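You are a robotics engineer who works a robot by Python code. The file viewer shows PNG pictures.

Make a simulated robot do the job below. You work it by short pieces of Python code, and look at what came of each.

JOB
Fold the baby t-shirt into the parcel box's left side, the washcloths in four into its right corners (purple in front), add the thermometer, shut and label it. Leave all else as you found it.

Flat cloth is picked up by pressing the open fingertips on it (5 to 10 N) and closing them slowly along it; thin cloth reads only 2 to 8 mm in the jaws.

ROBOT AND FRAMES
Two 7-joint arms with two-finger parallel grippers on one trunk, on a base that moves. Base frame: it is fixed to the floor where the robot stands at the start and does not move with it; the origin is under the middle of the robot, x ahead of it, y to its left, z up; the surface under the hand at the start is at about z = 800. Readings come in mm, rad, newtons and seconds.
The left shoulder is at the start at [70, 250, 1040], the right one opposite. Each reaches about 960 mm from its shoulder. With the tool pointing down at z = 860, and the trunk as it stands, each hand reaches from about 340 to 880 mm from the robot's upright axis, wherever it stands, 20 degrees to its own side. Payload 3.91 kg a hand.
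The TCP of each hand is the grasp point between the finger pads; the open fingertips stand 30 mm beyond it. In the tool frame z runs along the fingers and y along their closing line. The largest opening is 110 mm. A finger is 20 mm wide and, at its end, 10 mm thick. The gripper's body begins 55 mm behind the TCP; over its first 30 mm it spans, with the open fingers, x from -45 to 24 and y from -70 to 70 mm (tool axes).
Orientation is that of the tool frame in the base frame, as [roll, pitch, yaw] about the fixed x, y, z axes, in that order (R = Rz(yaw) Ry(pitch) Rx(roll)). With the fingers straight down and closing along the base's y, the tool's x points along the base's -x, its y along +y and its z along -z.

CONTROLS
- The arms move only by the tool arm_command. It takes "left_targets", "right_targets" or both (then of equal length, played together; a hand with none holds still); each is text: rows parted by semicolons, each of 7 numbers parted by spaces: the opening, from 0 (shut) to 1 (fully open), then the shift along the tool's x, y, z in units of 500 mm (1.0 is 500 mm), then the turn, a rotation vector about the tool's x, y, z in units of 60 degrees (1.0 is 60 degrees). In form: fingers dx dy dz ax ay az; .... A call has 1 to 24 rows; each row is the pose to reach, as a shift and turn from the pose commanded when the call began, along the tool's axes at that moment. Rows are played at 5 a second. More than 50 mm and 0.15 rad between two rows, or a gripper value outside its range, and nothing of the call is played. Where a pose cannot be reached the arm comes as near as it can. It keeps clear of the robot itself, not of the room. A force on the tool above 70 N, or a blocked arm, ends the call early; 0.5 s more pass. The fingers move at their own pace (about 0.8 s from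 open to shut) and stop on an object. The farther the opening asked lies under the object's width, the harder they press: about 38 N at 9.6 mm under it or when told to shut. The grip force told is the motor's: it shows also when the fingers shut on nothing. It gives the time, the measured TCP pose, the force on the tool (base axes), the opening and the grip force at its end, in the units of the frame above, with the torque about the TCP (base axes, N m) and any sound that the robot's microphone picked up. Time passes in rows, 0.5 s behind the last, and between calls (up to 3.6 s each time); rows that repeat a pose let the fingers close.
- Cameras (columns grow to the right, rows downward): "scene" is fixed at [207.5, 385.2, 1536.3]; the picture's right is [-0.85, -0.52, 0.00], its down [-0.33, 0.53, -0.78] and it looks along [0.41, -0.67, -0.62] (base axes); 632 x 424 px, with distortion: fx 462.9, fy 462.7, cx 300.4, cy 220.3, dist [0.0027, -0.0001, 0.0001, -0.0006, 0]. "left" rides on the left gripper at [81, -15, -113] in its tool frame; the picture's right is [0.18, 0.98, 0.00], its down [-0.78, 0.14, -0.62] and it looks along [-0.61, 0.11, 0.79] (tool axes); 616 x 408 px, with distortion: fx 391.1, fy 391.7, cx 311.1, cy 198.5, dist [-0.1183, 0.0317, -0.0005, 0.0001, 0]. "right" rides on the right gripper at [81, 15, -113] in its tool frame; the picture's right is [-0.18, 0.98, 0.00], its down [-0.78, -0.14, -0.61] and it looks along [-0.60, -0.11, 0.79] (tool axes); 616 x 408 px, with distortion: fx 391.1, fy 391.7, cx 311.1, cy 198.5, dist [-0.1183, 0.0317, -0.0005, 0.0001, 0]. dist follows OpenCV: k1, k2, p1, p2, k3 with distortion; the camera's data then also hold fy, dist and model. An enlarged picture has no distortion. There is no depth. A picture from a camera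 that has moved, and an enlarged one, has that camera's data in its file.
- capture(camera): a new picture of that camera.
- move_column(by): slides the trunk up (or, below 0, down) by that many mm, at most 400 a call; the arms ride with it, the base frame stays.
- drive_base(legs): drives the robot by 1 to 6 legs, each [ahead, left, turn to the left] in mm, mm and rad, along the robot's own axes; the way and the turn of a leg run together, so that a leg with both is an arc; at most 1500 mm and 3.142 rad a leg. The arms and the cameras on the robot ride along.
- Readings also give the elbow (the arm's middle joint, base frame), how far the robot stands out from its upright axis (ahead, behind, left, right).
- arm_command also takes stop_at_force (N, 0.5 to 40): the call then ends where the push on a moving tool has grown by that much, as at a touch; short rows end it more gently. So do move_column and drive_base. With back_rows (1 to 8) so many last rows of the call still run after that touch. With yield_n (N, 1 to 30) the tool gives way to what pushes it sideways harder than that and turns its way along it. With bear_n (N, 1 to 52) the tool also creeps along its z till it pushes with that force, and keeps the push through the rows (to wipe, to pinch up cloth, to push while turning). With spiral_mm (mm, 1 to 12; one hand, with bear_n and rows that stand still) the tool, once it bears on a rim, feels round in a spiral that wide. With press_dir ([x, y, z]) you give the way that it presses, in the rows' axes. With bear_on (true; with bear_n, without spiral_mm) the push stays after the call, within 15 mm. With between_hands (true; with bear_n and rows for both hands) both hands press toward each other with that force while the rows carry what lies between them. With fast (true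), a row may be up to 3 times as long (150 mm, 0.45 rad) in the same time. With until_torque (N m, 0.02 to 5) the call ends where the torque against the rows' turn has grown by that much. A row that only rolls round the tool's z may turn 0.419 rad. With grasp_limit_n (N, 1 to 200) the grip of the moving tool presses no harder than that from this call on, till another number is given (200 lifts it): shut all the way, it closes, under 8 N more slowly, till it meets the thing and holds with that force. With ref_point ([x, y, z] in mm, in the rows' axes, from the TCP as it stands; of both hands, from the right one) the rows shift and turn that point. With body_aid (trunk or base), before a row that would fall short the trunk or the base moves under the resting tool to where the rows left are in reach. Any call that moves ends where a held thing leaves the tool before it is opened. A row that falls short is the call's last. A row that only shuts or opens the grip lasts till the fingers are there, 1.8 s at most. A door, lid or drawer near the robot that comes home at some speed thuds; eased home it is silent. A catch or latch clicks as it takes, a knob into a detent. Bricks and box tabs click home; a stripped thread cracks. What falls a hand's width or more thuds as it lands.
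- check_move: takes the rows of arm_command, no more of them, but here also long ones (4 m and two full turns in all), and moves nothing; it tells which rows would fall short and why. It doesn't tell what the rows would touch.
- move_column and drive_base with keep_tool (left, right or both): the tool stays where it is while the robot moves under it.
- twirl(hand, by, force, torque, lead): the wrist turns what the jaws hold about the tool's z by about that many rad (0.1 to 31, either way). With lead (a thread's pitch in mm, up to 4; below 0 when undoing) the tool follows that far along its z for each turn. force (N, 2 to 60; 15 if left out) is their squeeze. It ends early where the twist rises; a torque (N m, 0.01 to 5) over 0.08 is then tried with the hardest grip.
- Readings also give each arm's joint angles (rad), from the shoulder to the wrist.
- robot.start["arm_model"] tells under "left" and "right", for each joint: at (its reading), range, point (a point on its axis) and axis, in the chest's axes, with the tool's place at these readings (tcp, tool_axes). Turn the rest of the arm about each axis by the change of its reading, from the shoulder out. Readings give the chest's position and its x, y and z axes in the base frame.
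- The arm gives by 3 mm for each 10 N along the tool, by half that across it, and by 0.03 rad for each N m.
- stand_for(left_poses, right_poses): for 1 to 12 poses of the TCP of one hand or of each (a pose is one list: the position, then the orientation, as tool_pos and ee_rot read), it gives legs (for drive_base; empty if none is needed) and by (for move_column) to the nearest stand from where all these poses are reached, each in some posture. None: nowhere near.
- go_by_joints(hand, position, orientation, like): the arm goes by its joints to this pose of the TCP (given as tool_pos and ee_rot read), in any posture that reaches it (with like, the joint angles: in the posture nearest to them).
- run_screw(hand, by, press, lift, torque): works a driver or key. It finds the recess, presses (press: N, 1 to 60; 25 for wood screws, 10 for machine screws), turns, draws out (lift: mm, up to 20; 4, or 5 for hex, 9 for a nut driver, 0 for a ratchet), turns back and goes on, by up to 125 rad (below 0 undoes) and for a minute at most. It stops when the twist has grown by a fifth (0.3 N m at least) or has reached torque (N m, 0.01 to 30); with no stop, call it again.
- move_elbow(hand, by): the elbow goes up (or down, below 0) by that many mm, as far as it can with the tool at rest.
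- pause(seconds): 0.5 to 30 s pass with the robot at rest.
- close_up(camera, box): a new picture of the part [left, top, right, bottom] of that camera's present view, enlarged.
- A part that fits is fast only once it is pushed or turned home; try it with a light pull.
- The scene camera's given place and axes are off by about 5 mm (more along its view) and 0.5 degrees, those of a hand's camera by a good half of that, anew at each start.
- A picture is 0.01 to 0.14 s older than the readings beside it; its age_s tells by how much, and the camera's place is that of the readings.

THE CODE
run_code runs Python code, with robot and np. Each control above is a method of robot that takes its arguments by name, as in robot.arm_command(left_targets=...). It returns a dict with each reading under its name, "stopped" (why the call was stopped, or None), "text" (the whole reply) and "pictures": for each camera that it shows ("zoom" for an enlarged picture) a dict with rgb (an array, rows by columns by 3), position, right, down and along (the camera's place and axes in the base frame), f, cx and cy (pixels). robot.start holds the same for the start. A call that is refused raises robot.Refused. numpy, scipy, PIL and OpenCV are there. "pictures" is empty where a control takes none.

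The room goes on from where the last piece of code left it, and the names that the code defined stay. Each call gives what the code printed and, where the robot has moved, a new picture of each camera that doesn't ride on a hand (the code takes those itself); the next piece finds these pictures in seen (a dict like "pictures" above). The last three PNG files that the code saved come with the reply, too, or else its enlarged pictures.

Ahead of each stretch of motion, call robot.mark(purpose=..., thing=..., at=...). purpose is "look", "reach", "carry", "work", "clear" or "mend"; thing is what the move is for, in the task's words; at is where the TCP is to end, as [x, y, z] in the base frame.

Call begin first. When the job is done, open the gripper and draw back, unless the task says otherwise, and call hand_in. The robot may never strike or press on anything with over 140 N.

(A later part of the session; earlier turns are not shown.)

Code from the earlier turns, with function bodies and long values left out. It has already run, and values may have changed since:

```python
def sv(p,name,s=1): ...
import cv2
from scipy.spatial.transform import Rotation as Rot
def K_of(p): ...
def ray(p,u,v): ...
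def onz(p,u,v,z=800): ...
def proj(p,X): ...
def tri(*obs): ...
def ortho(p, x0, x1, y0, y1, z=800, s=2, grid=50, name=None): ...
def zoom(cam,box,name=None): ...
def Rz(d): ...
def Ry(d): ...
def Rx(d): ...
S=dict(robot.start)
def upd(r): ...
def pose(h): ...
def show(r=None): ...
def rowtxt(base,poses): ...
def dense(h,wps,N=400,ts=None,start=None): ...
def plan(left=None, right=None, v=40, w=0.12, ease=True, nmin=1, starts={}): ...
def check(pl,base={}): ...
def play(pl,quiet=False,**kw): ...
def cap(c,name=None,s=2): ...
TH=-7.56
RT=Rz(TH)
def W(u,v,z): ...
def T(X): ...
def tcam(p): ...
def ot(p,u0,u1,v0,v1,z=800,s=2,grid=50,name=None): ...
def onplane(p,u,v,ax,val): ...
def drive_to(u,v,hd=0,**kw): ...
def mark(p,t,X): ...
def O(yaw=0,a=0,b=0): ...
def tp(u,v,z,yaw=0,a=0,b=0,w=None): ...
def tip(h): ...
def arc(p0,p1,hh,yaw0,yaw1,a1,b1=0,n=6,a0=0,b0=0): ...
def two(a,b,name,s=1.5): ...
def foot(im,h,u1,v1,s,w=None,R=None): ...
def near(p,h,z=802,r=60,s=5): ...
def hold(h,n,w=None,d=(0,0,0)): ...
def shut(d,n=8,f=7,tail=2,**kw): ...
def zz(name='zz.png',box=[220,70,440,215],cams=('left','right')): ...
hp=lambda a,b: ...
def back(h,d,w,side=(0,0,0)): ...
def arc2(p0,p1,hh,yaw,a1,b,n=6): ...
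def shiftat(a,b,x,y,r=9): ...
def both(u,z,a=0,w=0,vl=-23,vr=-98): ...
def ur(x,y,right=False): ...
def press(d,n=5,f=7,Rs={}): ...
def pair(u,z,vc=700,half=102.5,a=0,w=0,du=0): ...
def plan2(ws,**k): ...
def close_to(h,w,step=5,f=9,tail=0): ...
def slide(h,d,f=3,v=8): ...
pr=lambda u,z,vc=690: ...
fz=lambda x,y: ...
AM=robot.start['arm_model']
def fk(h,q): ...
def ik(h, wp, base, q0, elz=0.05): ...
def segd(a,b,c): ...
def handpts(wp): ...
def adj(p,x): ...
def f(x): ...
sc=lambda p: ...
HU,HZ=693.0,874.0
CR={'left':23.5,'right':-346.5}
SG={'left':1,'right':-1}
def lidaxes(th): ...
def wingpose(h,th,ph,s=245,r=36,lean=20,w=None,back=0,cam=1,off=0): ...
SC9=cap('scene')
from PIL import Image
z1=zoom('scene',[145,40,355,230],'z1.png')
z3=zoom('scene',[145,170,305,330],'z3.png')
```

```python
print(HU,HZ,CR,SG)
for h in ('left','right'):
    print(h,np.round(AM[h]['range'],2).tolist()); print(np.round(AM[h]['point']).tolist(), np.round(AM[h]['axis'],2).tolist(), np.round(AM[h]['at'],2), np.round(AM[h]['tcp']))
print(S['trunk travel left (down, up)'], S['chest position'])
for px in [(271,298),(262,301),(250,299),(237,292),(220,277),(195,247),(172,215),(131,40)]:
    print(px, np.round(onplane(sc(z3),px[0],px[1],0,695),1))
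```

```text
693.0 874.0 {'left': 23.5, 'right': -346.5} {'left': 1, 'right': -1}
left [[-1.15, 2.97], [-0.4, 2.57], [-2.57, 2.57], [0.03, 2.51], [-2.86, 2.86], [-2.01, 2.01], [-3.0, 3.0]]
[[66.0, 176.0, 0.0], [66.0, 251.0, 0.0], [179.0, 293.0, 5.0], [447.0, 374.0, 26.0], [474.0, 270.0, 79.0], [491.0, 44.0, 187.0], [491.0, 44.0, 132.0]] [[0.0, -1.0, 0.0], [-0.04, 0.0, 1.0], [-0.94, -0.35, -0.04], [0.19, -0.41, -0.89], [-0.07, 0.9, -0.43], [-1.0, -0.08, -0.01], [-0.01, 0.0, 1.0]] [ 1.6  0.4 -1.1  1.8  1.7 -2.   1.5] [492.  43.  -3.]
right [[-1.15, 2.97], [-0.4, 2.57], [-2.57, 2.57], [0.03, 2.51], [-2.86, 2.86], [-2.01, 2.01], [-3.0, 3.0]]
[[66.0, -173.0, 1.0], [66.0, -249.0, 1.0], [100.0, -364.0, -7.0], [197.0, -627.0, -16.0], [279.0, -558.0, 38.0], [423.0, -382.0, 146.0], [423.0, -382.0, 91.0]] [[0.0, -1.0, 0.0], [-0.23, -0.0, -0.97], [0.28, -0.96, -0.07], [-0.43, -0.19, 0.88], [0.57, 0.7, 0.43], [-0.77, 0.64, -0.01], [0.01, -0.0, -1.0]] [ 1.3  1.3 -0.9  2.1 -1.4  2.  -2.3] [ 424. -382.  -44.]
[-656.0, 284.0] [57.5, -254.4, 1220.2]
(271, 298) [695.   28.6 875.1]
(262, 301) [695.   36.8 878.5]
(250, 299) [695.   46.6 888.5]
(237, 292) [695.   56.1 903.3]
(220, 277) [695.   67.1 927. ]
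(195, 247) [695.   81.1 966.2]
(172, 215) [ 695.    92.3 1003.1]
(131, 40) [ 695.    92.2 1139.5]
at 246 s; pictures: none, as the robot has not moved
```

```python
def lidpath(h,cam,lean=50,s=228,r=42):
    L=[wingpose(h,91,0,s,r,lean,cam=cam,back=70),wingpose(h,91,0,s,r,lean,cam=cam)]
    L+=[wingpose(h,91,ph,s,r,lean,cam=cam) for ph in (20,40,60,80,98)]
    L+=[wingpose(h,th,98,s,r,lean,cam=cam) for th in (80,70,60,50,42)]
    L+=[wingpose(h,42,98,s,r,lean,cam=cam,back=60)]
    return L
def track(h,L,base,q0,pr=False):
    q=np.array(q0,float); out=[]
    lo,hi=np.array(AM[h]['range']).T
    for wp in L:
        q,e,pts=ik(h,wp,base,q); out.append((q,e,pts))
        if pr: print(np.round(q,2),round(e,1),'elbow',np.round(pts[3]),'wrist',np.round(pts[5]))
    Q=np.array([o[0] for o in out]); 
    return max(o[1] for o in out), np.minimum(Q-lo,hi-Q).min(0), np.abs(np.diff(Q,axis=0)).max(), out
qs={'left':{'nat':[1.3,0.8,-1.3,1.2,1.7,-1.4,0]},'right':{'nat':[1.3,0.8,-1.3,1.2,1.7,-1.4,0],'flip':[1.3,0.8,-1.3,1.2,-1.45,1.4,0]}}
for bu in (-20,-80):
  for cz in (1130,1220,1300):
    for h in ('left','right'):
      for br,q0 in qs[h].items():
        for cam in (1,-1):
            best=None
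            for q7 in (-2,0,2):
                q=list(q0); q[6]=q7
                e,m,j,out=track(h,lidpath(h,cam),(bu,-161,0,cz),q)
                if best is None or e<best[0]: best=(e,m,j,out)
            e,m,j,out=best
            print(bu,cz,h,br,cam,'err',round(e,1),'margin',np.round(m,2),'jump',round(j,2),'q0',np.round(out[0][0][4:],1),'qe',np.round(out[-1][0][4:],1))
```

```text
-20 1130 left nat 1 err 15.1 margin [1.1 1.1 0.5 0.  0.2 0.  1.1] jump 0.73 q0 [ 2.6 -1.5 -1.3] qe [-0.9 -2.   1.6]
-20 1130 left nat -1 err 153.1 margin [0.5 0.4 0.  0.  0.  0.  0. ] jump 2.21 q0 [ 2.6 -1.5  1.8] qe [2.2 2.  1.6]
-20 1130 right nat 1 err 16.0 margin [1.1 1.1 0.5 0.  0.3 0.  1.1] jump 0.73 q0 [ 2.6 -1.5 -1.3] qe [-0.9 -2.   1.7]
-20 1130 right nat -1 err 152.7 margin [0.5 0.4 0.  0.  0.  0.  0. ] jump 2.23 q0 [ 2.6 -1.5  1.8] qe [2.2 2.  1.7]
-20 1130 right flip 1 err 152.7 margin [0.5 1.1 0.  0.  1.7 0.  0. ] jump 1.69 q0 [-0.5  1.5  1.8] qe [-0.9 -2.   1.7]
-20 1130 right flip -1 err 66.9 margin [0.8 0.4 0.  0.  0.  0.  0. ] jump 0.75 q0 [-0.5  1.5 -1.3] qe [-2.5  2.   3. ]
-20 1220 left nat 1 err 0.1 margin [1.2 1.1 0.4 0.1 0.3 0.  1. ] jump 0.82 q0 [ 2.6 -1.4 -1.4] qe [-1.  -2.   1.8]
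-20 1220 left nat -1 err 85.2 margin [0.9 0.6 0.  0.1 0.  0.  0.2] jump 0.82 q0 [-0.6  1.4 -1.4] qe [-2.8  2.   2.8]
-20 1220 right nat 1 err 0.1 margin [1.2 1.1 0.4 0.1 0.3 0.  1. ] jump 0.82 q0 [ 2.6 -1.4 -1.4] qe [-1.  -2.   1.8]
-20 1220 right nat -1 err 85.9 margin [0.9 0.6 0.  0.1 0.  0.  0.2] jump 0.82 q0 [-0.6  1.4 -1.4] qe [-2.8  2.   2.8]
-20 1220 right flip 1 err 85.9 margin [0.8 0.6 0.  0.1 0.  0.  0.5] jump 0.97 q0 [-2.8 -1.4 -1.8] qe [-2.8  2.  -0.4]
-20 1220 right flip -1 err 85.9 margin [0.9 0.6 0.  0.1 0.  0.  0.2] jump 0.82 q0 [-0.6  1.4 -1.4] qe [-2.8  2.   2.8]
-20 1300 left nat 1 err 0.0 margin [1.4 1.  0.3 0.2 0.3 0.  0.8] jump 0.92 q0 [ 2.5 -1.3 -1.4] qe [-1. -2.  2.]
-20 1300 left nat -1 err 101.2 margin [1.  0.6 0.  0.2 0.  0.  0.2] jump 0.92 q0 [-0.6  1.3 -1.5] qe [-2.8  2.   2.8]
-20 1300 right nat 1 err 0.0 margin [1.4 1.  0.3 0.2 0.3 0.  0.8] jump 0.92 q0 [ 2.5 -1.3 -1.4] qe [-1. -2.  2.]
-20 1300 right nat -1 err 101.9 margin [1.  0.6 0.  0.2 0.  0.  0.2] jump 0.92 q0 [-0.6  1.3 -1.5] qe [-2.8  2.   2.8]
-20 1300 right flip 1 err 38.6 margin [0.8 1.  0.  0.2 1.5 0.  0. ] jump 1.74 q0 [-0.6  1.3  1.7] qe [-1. -2.  2.]
-20 1300 right flip -1 err 101.9 margin [1.  0.6 0.  0.2 0.  0.  0.2] jump 0.92 q0 [-0.6  1.3 -1.4] qe [-2.8  2.   2.8]
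-80 1130 left nat 1 err 0.0 margin [1.1 0.9 0.5 0.1 0.2 0.  1.1] jump 0.74 q0 [ 2.7 -1.7 -1.4] qe [-0.6 -2.   1.9]
-80 1130 left nat -1 err 41.2 margin [0.8 0.6 0.  0.1 0.  0.  0.2] jump 0.76 q0 [-0.3  1.7 -1.5] qe [-2.8  2.   2.7]
-80 1130 right nat 1 err 0.0 margin [1.1 0.9 0.5 0.1 0.2 0.1 1.1] jump 0.74 q0 [ 2.7 -1.7 -1.5] qe [-0.6 -2.   1.9]
-80 1130 right nat -1 err 42.2 margin [0.8 0.6 0.  0.1 0.  0.  0.2] jump 0.79 q0 [-0.3  1.7 -1.5] qe [-2.8  2.   2.7]
-80 1130 right flip 1 err 137.7 margin [0.6 0.9 0.  0.1 1.8 0.1 0. ] jump 1.61 q0 [-0.5  1.7  1.7] qe [-0.6 -2.   1.9]
-80 1130 right flip -1 err 42.2 margin [0.8 0.6 0.  0.1 0.  0.  0.2] jump 0.79 q0 [-0.5  1.7 -1.5] qe [-2.8  2.   2.7]
-80 1220 left nat 1 err 0.0 margin [1.2 1.  0.4 0.2 0.2 0.  1. ] jump 0.83 q0 [ 2.6 -1.6 -1.5] qe [-0.7 -2.   2. ]
-80 1220 left nat -1 err 66.1 margin [0.9 0.6 0.  0.2 0.  0.  0.2] jump 0.83 q0 [-0.5  1.6 -1.5] qe [-2.8  2.   2.8]
-80 1220 right nat 1 err 0.0 margin [1.2 1.  0.4 0.2 0.2 0.  1. ] jump 0.83 q0 [ 2.6 -1.6 -1.5] qe [-0.7 -2.   2. ]
-80 1220 right nat -1 err 67.0 margin [0.9 0.6 0.  0.2 0.  0.  0.2] jump 0.83 q0 [-0.5  1.6 -1.5] qe [-2.8  2.   2.8]
-80 1220 right flip 1 err 82.5 margin [0.7 1.  0.  0.2 1.7 0.  0. ] jump 1.6 q0 [-0.5  1.6  1.6] qe [-0.7 -2.   2. ]
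-80 1220 right flip -1 err 67.0 margin [0.9 0.6 0.  0.2 0.  0.  0.2] jump 0.83 q0 [-0.5  1.6 -1.5] qe [-2.8  2.   2.8]
-80 1300 left nat 1 err 0.0 margin [1.4 1.  0.3 0.4 0.3 0.  0.8] jump 0.94 q0 [ 2.6 -1.5 -1.6] qe [-0.8 -2.   2.2]
-80 1300 left nat -1 err 82.7 margin [1.  0.5 0.  0.4 0.  0.  0.2] jump 0.94 q0 [-0.5  1.5 -1.6] qe [-2.8  2.   2.8]
-80 1300 right nat 1 err 0.0 margin [1.4 1.  0.3 0.4 0.3 0.  0.8] jump 0.94 q0 [ 2.6 -1.5 -1.6] qe [-0.8 -2.   2.2]
-80 1300 right nat -1 err 83.5 margin [1.  0.5 0.  0.4 0.  0.  0.2] jump 0.94 q0 [-0.5  1.5 -1.6] qe [-2.8  2.   2.8]
-80 1300 right flip 1 err 80.6 margin [0.9 1.  0.  0.4 1.6 0.  0. ] jump 1.52 q0 [-0.5  1.5  1.6] qe [-0.8 -2.   2.2]
-80 1300 right flip -1 err 83.5 margin [1.  0.5 0.  0.4 0.  0.  0.2] jump 0.94 q0 [-0.6  1.5 -1.6] qe [-2.8  2.   2.8]
at 246 s; pictures: none, as the robot has not moved
```

```python
for bu in (-110,-140,-170):
  for cz in (1080,1140,1220):
    h='left'; e,m,j,out=track(h,lidpath(h,1),(bu,-161,0,cz),[1.3,0.8,-1.3,1.2,2.5,-1.4,-1.4])
    print(bu,cz,'err',round(e,1),'margin',np.round(m,2),'jump',round(j,2),'q0',np.round(out[0][0],1),'qe',np.round(out[-2][0],1))
_=track('right',lidpath('right',1),(-140,-161,0,1160),[1.3,0.8,-1.3,1.2,2.5,-1.4,-1.4],pr=True)
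print(S['stands out'])
```

```text
-110 1080 err 305.5 margin [1.  0.  0.  0.  0.  0.1 1.1] jump 2.23 q0 [ 1.8  0.3 -1.2  0.1  2.1 -1.9 -1.5] qe [ 1.5  0.8 -1.8  2.3 -0.4 -1.7  1.9]
-110 1140 err 9.4 margin [1.1 0.7 0.6 0.1 0.1 0.1 1.1] jump 0.75 q0 [ 1.7  0.3 -1.2  0.1  2.1 -1.8 -1.5] qe [ 1.4  0.7 -1.9  2.2 -0.5 -1.7  1.9]
-110 1220 err 1.1 margin [1.3 0.7 0.5 0.1 0.2 0.1 1. ] jump 0.84 q0 [ 1.7  0.3 -1.4  0.1  2.3 -1.8 -1.6] qe [ 1.3  0.7 -2.   2.1 -0.6 -1.7  2. ]
-140 1080 err 285.7 margin [1.1 0.  0.  0.  0.2 0.2 1.1] jump 2.14 q0 [ 1.8  0.3 -1.2  0.1  2.  -1.8 -1.5] qe [ 1.5  0.8 -1.8  2.2 -0.4 -1.6  1.9]
-140 1140 err 250.4 margin [1.1 0.1 0.  0.  0.1 0.2 1.1] jump 2.05 q0 [ 1.7  0.3 -1.2  0.1  2.  -1.8 -1.5] qe [ 1.4  0.7 -1.9  2.1 -0.5 -1.6  1.9]
-140 1220 err 253.5 margin [1.2 0.1 0.  0.  0.  0.2 0.9] jump 2.0 q0 [ 1.6  0.3 -1.2  0.1  2.1 -1.7 -1.6] qe [ 1.3  0.7 -1.9  2.  -0.6 -1.6  2.1]
-170 1080 err 265.8 margin [1.1 0.  0.  0.  0.2 0.3 1.1] jump 2.06 q0 [ 1.8  0.3 -1.1  0.1  2.  -1.7 -1.5] qe [ 1.5  0.7 -1.8  2.1 -0.4 -1.5  1.9]
-170 1140 err 267.2 margin [1.1 0.  0.  0.  0.2 0.3 1.1] jump 2.01 q0 [ 1.7  0.3 -1.1  0.1  2.  -1.7 -1.5] qe [ 1.4  0.7 -1.8  2.1 -0.5 -1.6  2. ]
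-170 1220 err 255.3 margin [1.3 0.  0.  0.  0.2 0.2 0.2] jump 1.0 q0 [ 1.6  0.3 -1.1  0.1  2.  -1.7 -1.6] qe [ 0.9 -0.2 -2.5  0.1 -0.2 -1.7  2.8]
[ 1.7  0.3 -1.2  0.1  2.  -1.8 -1.6] 28.4 elbow [ 308. -511. 1226.] wrist [ 662. -604. 1285.]
[ 1.6  0.2 -1.   0.1  1.9 -1.7 -1.6] 14.8 elbow [ 317. -485. 1203.] wrist [ 679. -555. 1242.]
[ 1.7  0.2 -1.1  0.1  2.  -1.6 -1.3] 37.7 elbow [ 318. -476. 1211.] wrist [ 678. -553. 1250.]
[ 1.7  0.2 -1.4  0.1  2.1 -1.6 -1.1] 87.6 elbow [ 319. -464. 1218.] wrist [ 680. -532. 1268.]
[ 1.8  0.1 -1.6  0.1  2.2 -1.5 -0.7] 128.3 elbow [ 320. -436. 1231.] wrist [ 682. -479. 1297.]
[ 1.8 -0.  -1.8  0.1  2.  -1.4 -0.1] 150.0 elbow [ 318. -385. 1243.] wrist [ 679. -380. 1323.]
[ 1.8 -0.1 -1.9  0.1  1.6 -1.5  0.4] 145.0 elbow [ 311. -331. 1239.] wrist [ 669. -275. 1317.]
[ 1.8 -0.2 -1.9  0.1  1.5 -1.5  0.6] 204.1 elbow [ 308. -311. 1229.] wrist [ 665. -237. 1298.]
[ 1.7 -0.3 -1.7  0.1  1.  -1.5  0.9] 253.2 elbow [ 301. -275. 1201.] wrist [ 654. -167. 1241.]
[ 1.5  0.8 -1.7  2.1  0.  -1.4  1.8] 0.0 elbow [ 230. -670. 1145.] wrist [ 328. -317. 1090.]
[ 1.4  0.8 -1.8  2.1 -0.3 -1.5  1.9] 0.0 elbow [ 227. -670. 1112.] wrist [ 296. -317. 1023.]
[ 1.3  0.7 -1.9  2.1 -0.5 -1.6  2. ] 0.0 elbow [ 225. -665. 1084.] wrist [ 279. -317.  966.]
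[ 1.3  0.7 -2.   2.2 -0.6 -1.8  2. ] 0.0 elbow [ 227. -661. 1079.] wrist [ 220. -311.  958.]
[508.0, 290.0, 719.0, 533.0]
at 246 s; pictures: none, as the robot has not moved
```

```python
B=(-70,-161,0,1220)
_=track('left',lidpath('left',1,lean=48),B,[1.3,0.8,-1.3,1.2,2.5,-1.4,-1.4],pr=True)
def simj(h,qa,qb,base,n=13):
    Rb=Rz(base[2]); ob=np.array([base[0],base[1],base[3]])
    for t in np.linspace(0,1,n):
        q=np.array(qa)*(1-t)+np.array(qb)*t; p,R,pts=fk(h,q); p=Rb@p+ob; R=Rb@R
        hp=handpts((RT@p,RT@R))
        print(round(t,2),'tcp',np.round(p),'z',np.round(R[:,2],2),'x',np.round(R[:,0],2),'hand u',np.round([hp[:,0].min(),hp[:,0].max()]),'v',np.round([hp[:,1].min(),hp[:,1].max()]),'zmin',round(hp[:,2].min()))
qa=S['right_joint angles']
wp=wingpose('right',91,0,228,42,48,cam=1,back=70)
qb,e,pts=ik('right',wp,B,np.array([1.7,0.5,-1.3,1.0,2.5,-1.5,-1.5])); print(np.round(qb,2),e,T(wp[0]))
simj('right',qa,qb,B)
wp=tp(520,-470,1130,60,0,-45)
qb,e,pts=ik('right',wp,B,np.array([1.7,0.5,-1.3,1.5,2.,-1.5,-1.])); print(np.round(qb,2),e,T(wp[0]))
simj('right',qa,qb,B)
```

```text
[ 1.8  0.6 -1.8  0.7  2.6 -1.5 -1.4] 0.0 elbow [ 331.  303. 1277.] wrist [ 700.  281. 1296.]
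[ 1.7  0.6 -1.8  0.9  2.5 -1.4 -1.4] 0.0 elbow [ 336.  300. 1255.] wrist [ 700.  229. 1249.]
[ 1.7  0.8 -1.7  1.3  2.3 -1.  -1. ] 0.0 elbow [ 289.  362. 1256.] wrist [ 629.  216. 1250.]
[ 1.7  0.9 -1.7  1.6  1.9 -0.8 -0.3] 0.0 elbow [ 261.  389. 1256.] wrist [ 567.  181. 1251.]
[ 1.7  0.9 -1.7  1.7  1.3 -0.8  0.5] 0.0 elbow [ 261.  389. 1256.] wrist [ 522.  126. 1252.]
[ 1.7  0.8 -1.7  1.8  1.  -1.1  1. ] 0.0 elbow [ 287.  364. 1256.] wrist [ 497.   59. 1253.]
[ 1.7  0.7 -1.6  1.8  0.9 -1.4  1.4] 0.0 elbow [ 321.  322. 1256.] wrist [ 496.   -5. 1253.]
[ 1.6  0.7 -1.7  2.   0.6 -1.4  1.6] 0.0 elbow [ 306.  344. 1234.] wrist [ 427.   -5. 1208.]
[ 1.5  0.8 -1.7  2.2  0.3 -1.5  1.7] 0.0 elbow [ 298.  354. 1209.] wrist [ 374.   -5. 1157.]
[ 1.4  0.8 -1.8  2.2 -0.1 -1.6  1.9] 0.0 elbow [ 294.  355. 1179.] wrist [ 329.   -5. 1097.]
[ 1.4  0.7 -1.9  2.3 -0.4 -1.7  2. ] 0.0 elbow [ 294.  347. 1145.] wrist [ 296.   -5. 1031.]
[ 1.3  0.7 -2.   2.2 -0.6 -1.8  2. ] 0.0 elbow [ 295.  336. 1117.] wrist [278.  -5. 974.]
[ 1.3  0.7 -2.2  2.3 -0.7 -2.   2. ] 0.0 elbow [ 307.  319. 1111.] wrist [219. -11. 968.]
[ 1.8  0.6 -1.8  0.7  2.6 -1.5 -1.5] 0.00035864142196241513 [ 698.1 -462.8 1168.9]
0.0 tcp [ 353. -215. 1063.] z [ 0.   0.2 -1. ] x [-0.   1.   0.2] hand u [280. 425.] v [-281. -126.] zmin 1031
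0.08 tcp [ 355. -170. 1089.] z [-0.2  0.5 -0.8] x [0.1 0.9 0.5] hand u [284. 451.] v [-262. -118.] zmin 1042
0.17 tcp [ 389. -130. 1137.] z [-0.3  0.7 -0.6] x [0.4 0.7 0.6] hand u [319. 507.] v [-243.  -97.] zmin 1081
0.25 tcp [ 458. -110. 1191.] z [-0.1  0.9 -0.3] x [0.6 0.3 0.7] hand u [381. 577.] v [-233.  -70.] zmin 1133
0.33 tcp [ 552. -121. 1235.] z [ 0.1  1.  -0.1] x [ 0.8 -0.   0.6] hand u [456. 646.] v [-279.  -78.] zmin 1159
0.42 tcp [ 652. -166. 1257.] z [ 0.5  0.9 -0. ] x [ 0.8 -0.4  0.5] hand u [536. 706.] v [-353. -119.] zmin 1174
0.5 tcp [ 736. -237. 1251.] z [ 0.8  0.7 -0.1] x [ 0.7 -0.7  0.3] hand u [618. 775.] v [-425. -192.] zmin 1173
0.58 tcp [ 790. -318. 1221.] z [ 0.9  0.4 -0.3] x [ 0.5 -0.9  0.1] hand u [665. 832.] v [-487. -281.] zmin 1149
0.67 tcp [ 807. -389. 1179.] z [ 0.8  0.2 -0.5] x [ 0.3 -1.  -0. ] hand u [673. 867.] v [-537. -349.] zmin 1107
0.75 tcp [ 795. -436. 1141.] z [ 0.7  0.2 -0.7] x [ 0.1 -1.  -0.2] hand u [667. 864.] v [-576. -401.] zmin 1074
0.83 tcp [ 765. -458. 1121.] z [ 0.4  0.3 -0.9] x [ 0.  -0.9 -0.3] hand u [655. 837.] v [-610. -424.] zmin 1066
0.92 tcp [ 730. -462. 1131.] z [ 0.2  0.5 -0.8] x [-0.  -0.8 -0.5] hand u [640. 800.] v [-635. -430.] zmin 1091
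1.0 tcp [ 698. -463. 1169.] z [-0.   0.7 -0.7] x [-0.  -0.7 -0.7] hand u [626. 772.] v [-649. -434.] zmin 1140
[ 2.   1.3 -1.9  1.9  2.1 -0.9 -0.6] 0.0008865531595984489 [ 509.4 -488.4 1151.2]
0.0 tcp [ 353. -215. 1063.] z [ 0.   0.2 -1. ] x [-0.   1.   0.2] hand u [280. 425.] v [-281. -126.] zmin 1031
0.08 tcp [ 329. -199. 1084.] z [-0.2  0.4 -0.9] x [0.1 0.9 0.4] hand u [259. 425.] v [-287. -137.] zmin 1037
0.17 tcp [ 324. -182. 1121.] z [-0.3  0.6 -0.7] x [0.4 0.8 0.5] hand u [254. 448.] v [-290. -149.] zmin 1063
0.25 tcp [ 342. -171. 1167.] z [-0.3  0.8 -0.5] x [0.6 0.6 0.6] hand u [279. 485.] v [-291. -132.] zmin 1103
0.33 tcp [ 382. -172. 1213.] z [-0.2  0.9 -0.3] x [0.8 0.3 0.5] hand u [315. 520.] v [-302. -131.] zmin 1147
0.42 tcp [ 437. -192. 1250.] z [ 0.1  1.  -0.1] x [ 0.9 -0.   0.3] hand u [363. 549.] v [-347. -154.] zmin 1173
0.5 tcp [ 496. -230. 1270.] z [ 0.3  0.9 -0. ] x [ 0.9 -0.3  0.1] hand u [411. 573.] v [-410. -194.] zmin 1194
0.58 tcp [ 548. -283. 1270.] z [ 0.6  0.8 -0. ] x [ 0.8 -0.6 -0.1] hand u [444. 585.] v [-471. -251.] zmin 1198
0.67 tcp [ 582. -343. 1252.] z [ 0.7  0.7 -0.1] x [ 0.6 -0.7 -0.3] hand u [456. 632.] v [-527. -306.] zmin 1183
0.75 tcp [ 594. -400. 1221.] z [ 0.8  0.6 -0.3] x [ 0.3 -0.8 -0.5] hand u [459. 656.] v [-573. -357.] zmin 1155
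0.83 tcp [ 583. -445. 1188.] z [ 0.7  0.5 -0.5] x [ 0.1 -0.8 -0.6] hand u [454. 650.] v [-608. -396.] zmin 1128
0.92 tcp [ 552. -474. 1161.] z [ 0.6  0.5 -0.7] x [-0.2 -0.7 -0.7] hand u [420. 623.] v [-634. -420.] zmin 1115
1.0 tcp [ 509. -488. 1151.] z [ 0.3  0.6 -0.7] x [-0.3 -0.6 -0.7] hand u [384. 580.] v [-653. -431.] zmin 1123
at 246 s; pictures: none, as the robot has not moved
```

```python
mark('reach','parcel box lid wings',W(360,-208,1060))
drive_to(-70,-161)
print(tip('left'),tip('right'),T(S['chest position']))
x,y,th=S['robot x, y, heading']; b=T([x,y,0]); B=(b[0],b[1],np.degrees(th)-TH,S['chest position'][2])
wp=tp(470,-480,1150,60,0,-45)
qb,e,pts=ik('right',wp,B,np.array([1.7,0.5,-1.3,1.5,2.,-1.5,-1.])); print(np.round(qb,2),e,T(wp[0]))
simj('right',S['right_joint angles'],qb,B)
```

```text
t 247.7 stopped: None
  left [413.3, 220.0, 1037.3] [-3.139, 0.488, 1.43] F [0.3, 1.0, 0.1] w 60.1 g 0.0 q [1.36, 1.543, -1.395, 1.95, 2.007, -1.36, -1.227] el [97.0, 475.2, 1215.9]
  right [328.1, -259.2, 1062.0] [3.137, -0.212, 1.435] F [0.9, -0.9, 0.1] w 40.3 g 0.1 q [1.726, 0.614, -1.655, 2.19, -1.471, 1.288, -0.002] el [246.3, -664.6, 1272.4]
base (table axes) [ -69.4 -161.6    0. ] -0.06033867523994996
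[ 380.6  258.4 1010.8] [ 359.5 -207.5 1032.7] [ -67.3 -158.6 1219.4]
[ 2.4  1.4 -2.2  2.   2.2 -0.9 -0.6] 0.0019957091818684916 [ 459.4 -498.4 1171.2]
0.0 tcp [ 355. -216. 1063.] z [ 0.   0.2 -1. ] x [-0.   1.   0.2] hand u [282. 426.] v [-282. -127.] zmin 1031
0.08 tcp [ 330. -206. 1084.] z [-0.2  0.4 -0.9] x [0.1 0.9 0.4] hand u [260. 424.] v [-293. -142.] zmin 1038
0.17 tcp [ 323. -193. 1121.] z [-0.3  0.6 -0.7] x [0.4 0.8 0.5] hand u [253. 444.] v [-301. -159.] zmin 1064
0.25 tcp [ 338. -184. 1168.] z [-0.3  0.8 -0.5] x [0.6 0.6 0.5] hand u [273. 478.] v [-306. -143.] zmin 1104
0.33 tcp [ 374. -187. 1215.] z [-0.1  0.9 -0.3] x [0.8 0.3 0.5] hand u [305. 508.] v [-317. -144.] zmin 1148
0.42 tcp [ 425. -209. 1254.] z [ 0.1  1.  -0.2] x [ 0.9 -0.   0.4] hand u [348. 534.] v [-366. -167.] zmin 1181
0.5 tcp [ 479. -250. 1279.] z [ 0.3  0.9 -0.1] x [ 0.9 -0.3  0.2] hand u [390. 553.] v [-432. -210.] zmin 1204
0.58 tcp [ 525. -306. 1284.] z [ 0.6  0.8 -0.1] x [ 0.8 -0.6 -0.1] hand u [421. 558.] v [-494. -274.] zmin 1215
0.67 tcp [ 554. -368. 1270.] z [ 0.7  0.7 -0.2] x [ 0.6 -0.8 -0.3] hand u [427. 603.] v [-550. -334.] zmin 1200
0.75 tcp [ 560. -425. 1242.] z [ 0.8  0.5 -0.3] x [ 0.3 -0.8 -0.5] hand u [425. 621.] v [-596. -385.] zmin 1174
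0.83 tcp [ 543. -468. 1209.] z [ 0.7  0.5 -0.5] x [ 0.1 -0.8 -0.6] hand u [412. 610.] v [-628. -420.] zmin 1149
0.92 tcp [ 507. -492. 1182.] z [ 0.6  0.5 -0.7] x [-0.2 -0.7 -0.7] hand u [372. 578.] v [-650. -437.] zmin 1135
1.0 tcp [ 459. -498. 1171.] z [ 0.3  0.6 -0.7] x [-0.3 -0.6 -0.7] hand u [334. 530.] v [-663. -441.] zmin 1143
at 248 s; pictures: scene
```

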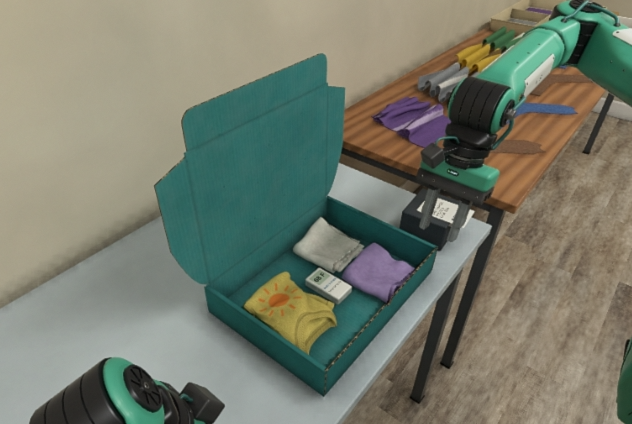

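```python
wp=tp(495,-478,1140,60,0,-45)
qb,e,pts=ik('right',wp,B,np.array([1.7,0.5,-1.3,1.5,2.,-1.5,-1.])); print(np.round(qb,2),e)
eul=Rot.from_matrix(wp[1]).as_euler('xyz')
mark('reach','right wing of the box lid',wp[0])
r=upd(robot.go_by_joints(hand='right',position=[float(x) for x in wp[0]],orientation=[float(x) for x in eul],like=[1.85,1.25,-1.8,1.9,2.1,-0.9,-0.6])); show(r); print(r['text'][:600])
print(tip('right'))
R1=cap('right'); L1=cap('left'); two(L1,R1,'h.png')
```

```text
[ 2.1  1.3 -2.   1.9  2.1 -0.9 -0.6] 0.0012372812754652288
t 253.4 stopped: None
  left [414.8, 218.7, 1036.8] [-3.139, 0.487, 1.43] F [0.3, 0.5, 0.2] w 60.1 g 0.1 q [1.36, 1.543, -1.396, 1.946, 2.009, -1.361, -1.229] el [98.0, 478.1, 1217.4]
  right [414.7, -557.3, 1161.3] [3.136, 0.784, -2.23] F [-0.9, -0.5, -0.5] w 40.3 g 0.1 q [1.859, 1.358, -1.691, 1.943, 2.07, -1.005, -0.552] el [-8.5, -804.1, 1248.3]
t: 253.4
left_tool_pos: [414.8, 218.7, 1036.8]
left_ee_rot: [-3.139, 0.487, 1.43]
left_wrist_force: [0.3, 0.5, 0.2]
left_torque: [-0.02, 0.0, 0.0]
left_width: 60.1
left_grasp_force: 0.1
left_joint angles: [1.36, 1.543, -1.396, 1.946, 2.009, -1.361, -1.229]
left_elbow: [98.0, 478.1, 1217.4]
right_tool_pos: [414.7, -557.3, 1161.3]
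right_ee_rot: [3.136, 0.784, -2.23]
right_wrist_force: [-0.9, -0.5, -0.5]
right_torque: [0.02, -0.01, -0.03]
right_width: 40.3
right_grasp_force: 0.1
right_joint angles: [1.859, 1.358, -1.691, 1.943, 2.07, -1.005, -0.552]
right_elbow: [-8.5, -804.1, 1248.3]
trunk trave
[ 494.9 -479.5 1140.1]
at 253 s; pictures: scene, h.png
```

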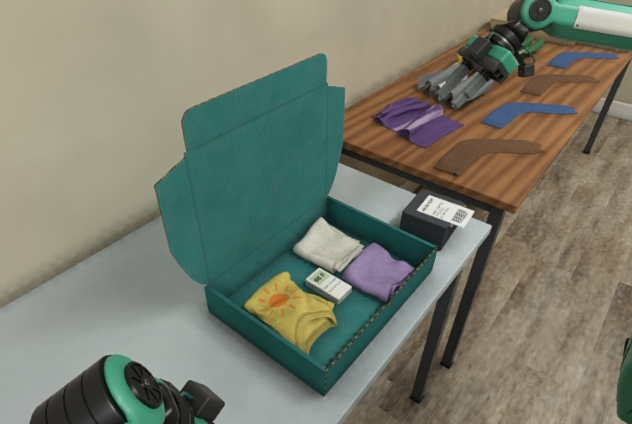

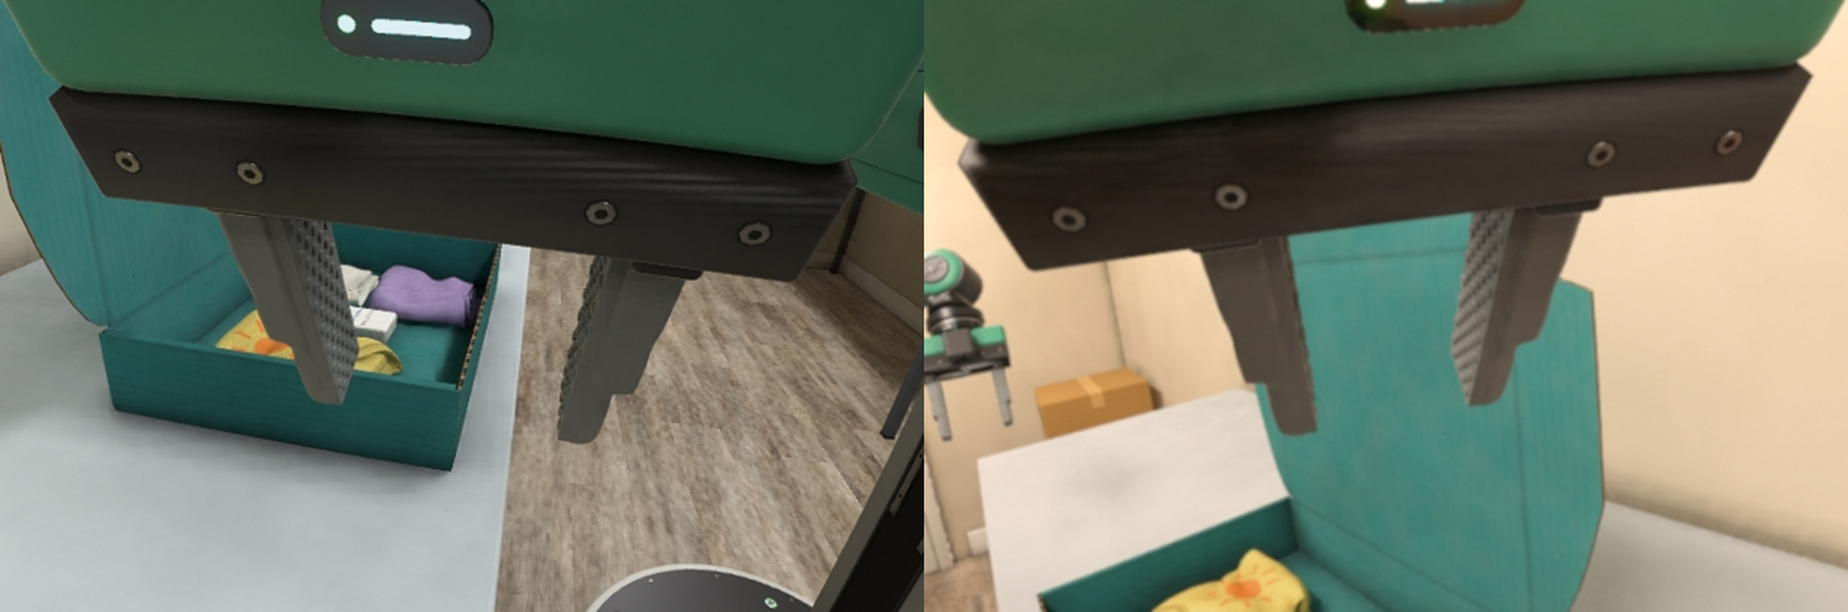

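```python
ZL=zoom('scene',[385,175,495,250],'zl.png')
def lidmodel(th,phL=0,phR=0,ps=0):
    a,n=lidaxes(th); Hh=lambda v:np.array([HU,v,HZ]); out=[]
    for h,ph in(('left',phL),('right',phR)):
        vh=np.array([0,SG[h],0.]); p=np.radians(ph); wd=vh*np.cos(p)+n*np.sin(p)
        out.append(np.array([Hh(CR[h])+a*s+wd*r for s,r in[(0,0),(4,8),(14,18),(29,27.5),(53,38.5),(92,52.5),(129,64),(260,64),(283,0),(0,0)]]))
    p=np.radians(ps); fd=a*np.cos(p)+n*np.sin(p)
    out.append(np.array([Hh(23.5)+a*291,Hh(21)+a*291+fd*66,Hh(-344)+a*291+fd*66,Hh(-346.5)+a*291,Hh(23.5)+a*291]))
    out.append(np.array([[399.5,37.5,874],[693,37.5,874],[693,-360,874],[399.5,-360,874],[399.5,37.5,874]]))
    return out
def over(p,lines,s=1.5,rot=False):
    im=cv2.resize(p['rgb'],None,fx=s,fy=s,interpolation=cv2.INTER_CUBIC)
    for L in lines:
        for a,b in zip(L[:-1],L[1:]):
            X=a+np.linspace(0,1,max(2,int(np.linalg.norm(b-a)/6)))[:,None]*(b-a)
            for x,y in proj(tcam(p),X):
                if abs(x)<3000 and abs(y)<3000: cv2.circle(im,(int(round((x+.5)*s-.5)),int(round((y+.5)*s-.5))),1,(255,0,0),-1)
    return im[::-1,::-1] if rot else im
M=lidmodel(91.2)
Image.fromarray(np.hstack([over(L1,M,rot=True),over(R1,M,rot=True)])).save('h.png')
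Image.fromarray(over(sc(seen['scene']),M,2)).save('s.png')
```

```text
at 253 s; pictures: zl.png, h.png, s.png
```

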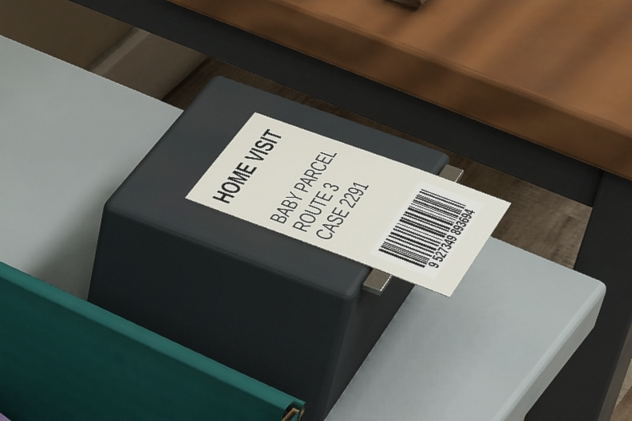

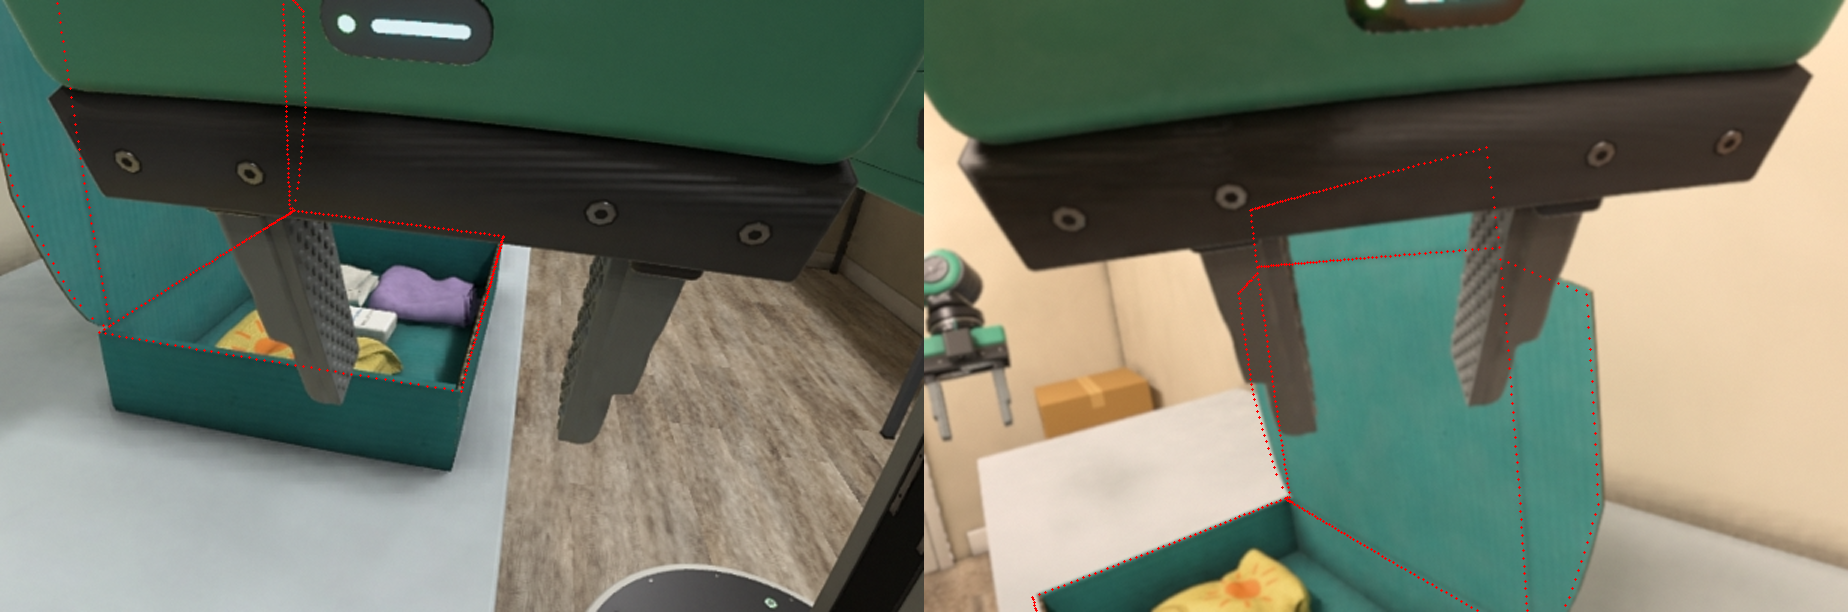

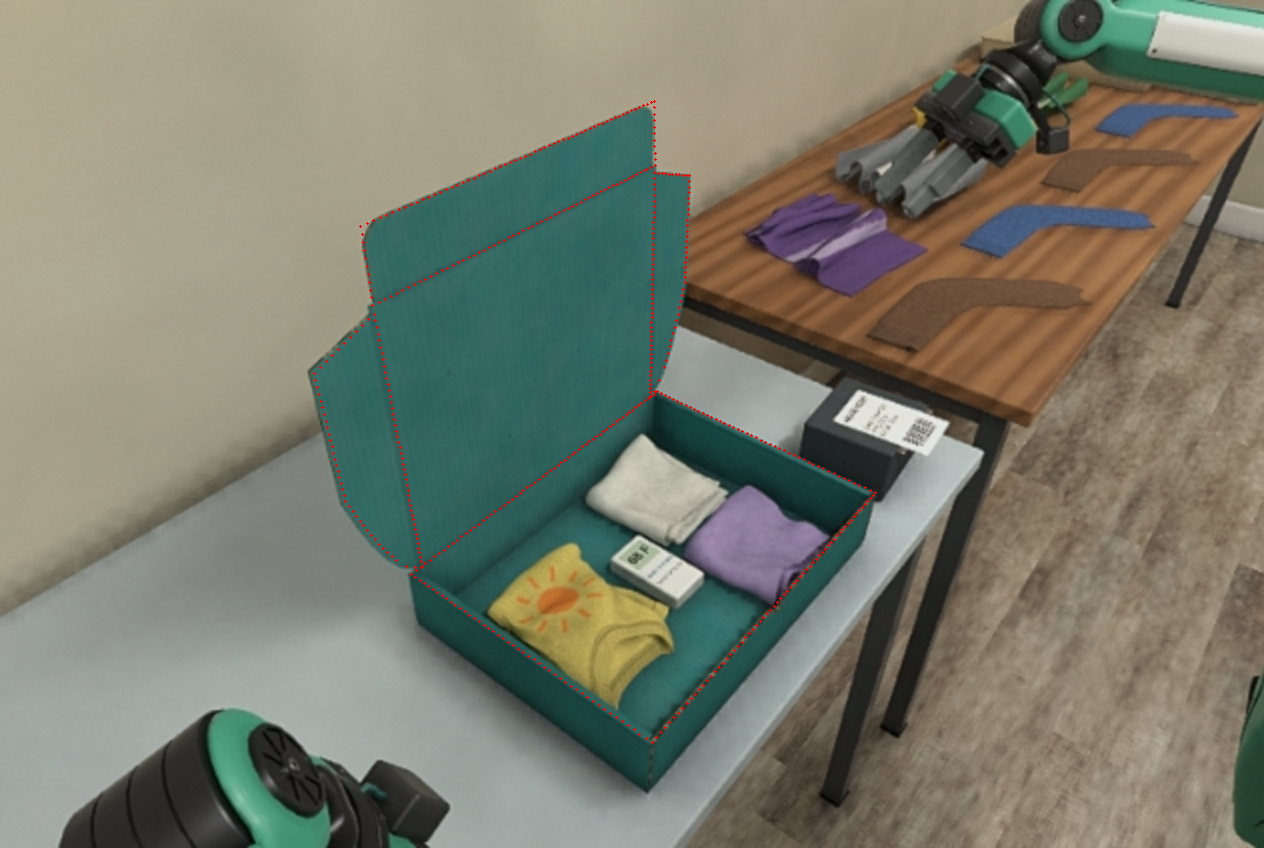

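```python
GS,GR,GL=226,41,48
WP=lambda h,th,ph,w=None,back=0,off=0,lean=None:wingpose(h,th,ph,GS,GR,GL if lean is None else lean,w=w,back=back,cam=1,off=off)
pl=plan(left=[tp(580,170,1100,-90,0,-42,40),WP('left',91.2,0,28,62)],right=[tp(610,-462,1145,78,0,-47,34),WP('right',91.2,0,28,62)],v=40)
r=check(pl)
```

```text
11 rows; check: every row is in reach
at 253 s; pictures: scene
```

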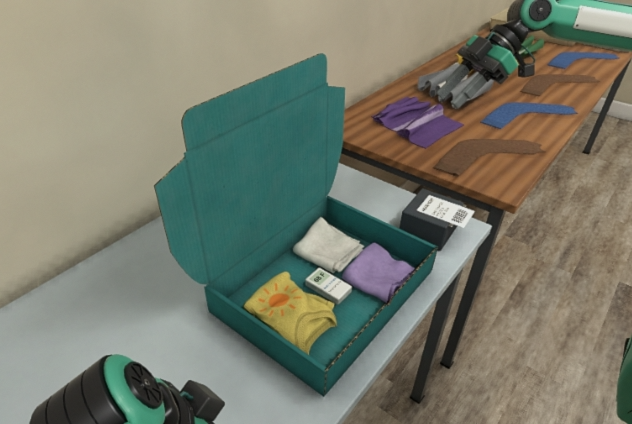

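```python
mark('reach','both wings of the box lid',WP('left',91.2,0)[0])
play(pl); print(tip('left'),tip('right'))
R2=cap('right'); L2=cap('left')
Image.fromarray(np.hstack([over(L2,M,rot=True),over(R2,M,rot=True)])).save('h.png')
```

```text
t 257.0 stopped: None
  left [710.8, 41.1, 1159.8] [-3.114, 0.839, 1.461] F [0.0, -0.1, 0.5] w 27.9 g 0.0 q [1.562, 0.644, -1.288, 0.815, 2.199, -1.597, -1.312] el [371.7, 263.1, 1223.8]
  right [633.6, -542.7, 1161.0] [3.11, 0.834, -1.723] F [-0.1, 0.7, 0.1] w 28.3 g 0.1 q [1.702, 0.637, -1.641, 0.803, 2.464, -1.517, -1.395] el [240.4, -670.4, 1262.2]
  >> ["left joints allow a turn about the tool's z of: [1.745, -4.538]", "right joints allow a turn about the tool's z of: [4.538, -1.571]"]
[ 698.9  111.9 1139.8] [ 699.  -432.4 1140.9]
at 257 s; pictures: scene, h.png
```

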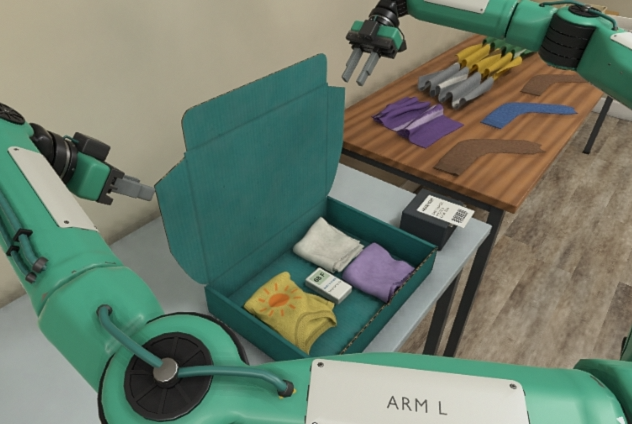

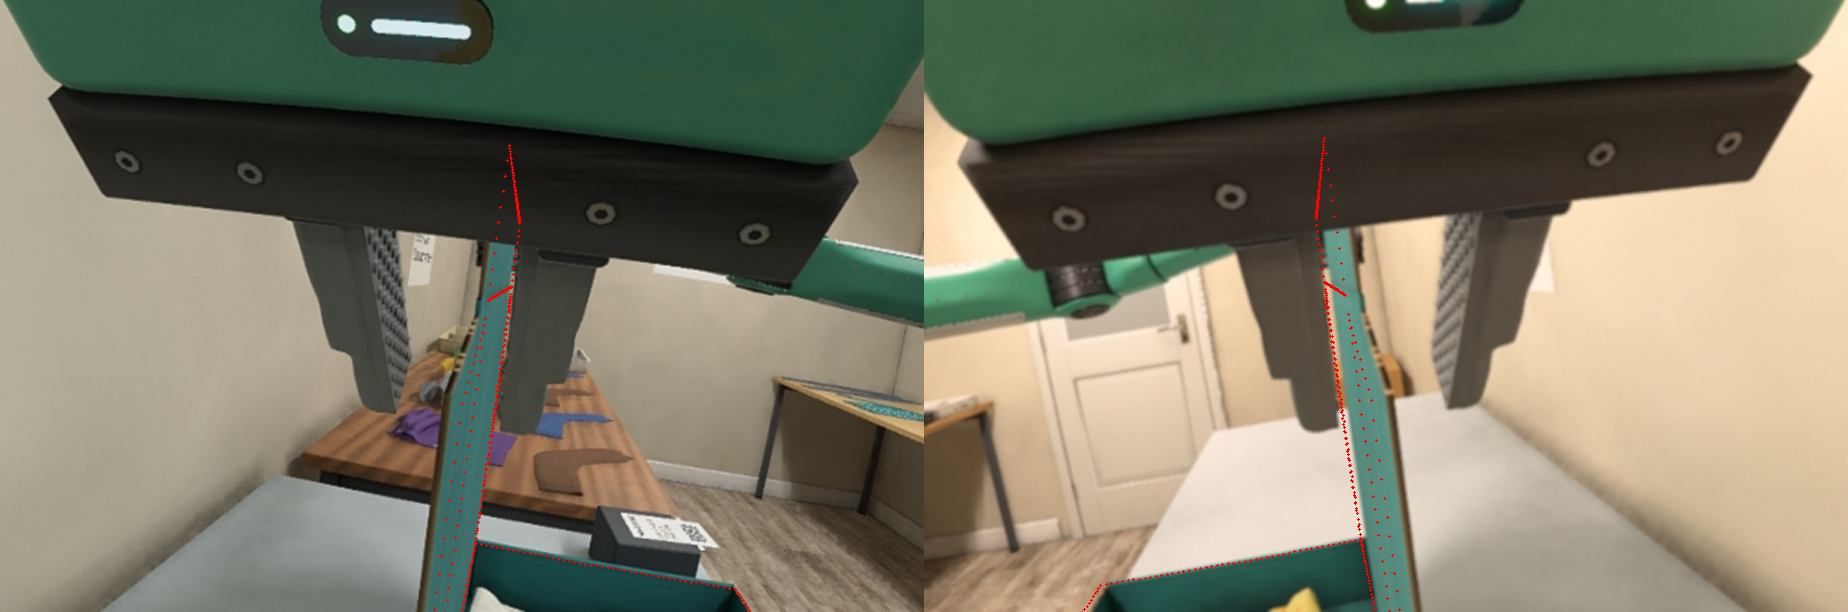

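```python
zl=zoom('left',[230,0,410,260]); zr=zoom('right',[230,0,410,260])
print(zl['rgb'].shape)
Image.fromarray(np.hstack([over(zl,M,2,rot=True),over(zr,M,2,rot=True)])).save('h.png')
for px in[(452,385),(437,490),(423,605)]: print('L',np.round(onplane(L2,*ur(*px),1,87.5),1))
for px in[(1391,405),(1398,500),(1405,605)]: print('R',np.round(onplane(R2,*ur(*px,True),1,-410.5),1))
zl2=zoom('left',[110,0,320,90],'z2.png')
```

```text
(411, 616, 3)
L [ 702.4   87.5 1139.2]
L [ 702.1   87.5 1103.9]
L [ 700.8   87.5 1062.7]
R [ 704.6 -410.5 1131.2]
R [ 702.1 -410.5 1099.8]
R [ 699.  -410.5 1062.8]
at 257 s; pictures: z2.png
```

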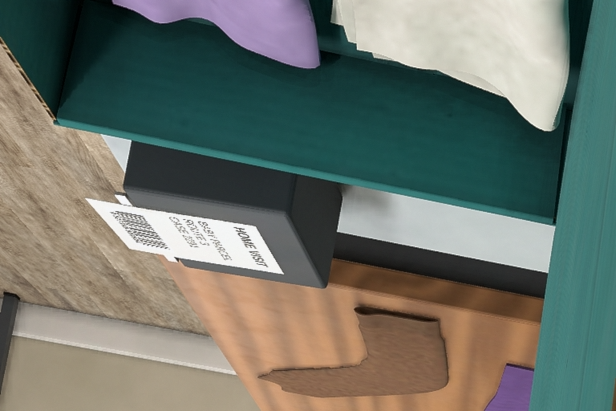

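```python
T0=92.3
pl=plan(left=[WP('left',T0,0,22,30),WP('left',T0,0,12,0)],right=[WP('right',T0,0,22,30),WP('right',T0,0,12,0)],v=22)
for h in pl: pl[h]+=[WP(h,T0,0,0)]*2
mark('reach','both wings of the box lid',WP('left',T0,0)[0])
play(pl,grasp_limit_n=8); print(tip('left'),tip('right'),S['left_torque'],S['right_torque'])
R3=cap('right'); L3=cap('left'); M=lidmodel(T0)
Image.fromarray(np.hstack([over(L3,M,rot=True),over(R3,M,rot=True)])).save('h.png')
```

```text
t 259.9 stopped: None
  left [707.1, -7.1, 1120.1] [-3.084, 0.835, 1.484] F [0.4, -0.3, 0.1] w 2.7 g 8.6 q [1.494, 0.604, -1.278, 0.878, 2.171, -1.51, -1.264] el [377.9, 251.6, 1201.4]
  right [643.8, -498.2, 1120.0] [3.084, 0.842, -1.747] F [0.1, 1.2, 0.2] w 2.8 g 9.0 q [1.632, 0.604, -1.614, 0.859, 2.443, -1.422, -1.36] el [252.0, -662.8, 1243.4]
  >> ["left joints allow a turn about the tool's z of: [1.745, -4.538]", "right joints allow a turn about the tool's z of: [4.538, -1.745]"]
[ 701.2   63.7 1100. ] [ 703.  -386.8 1100.1] [-0.07, -0.04, 0.01] [0.13, -0.02, -0.01]
at 260 s; pictures: scene, h.png
```

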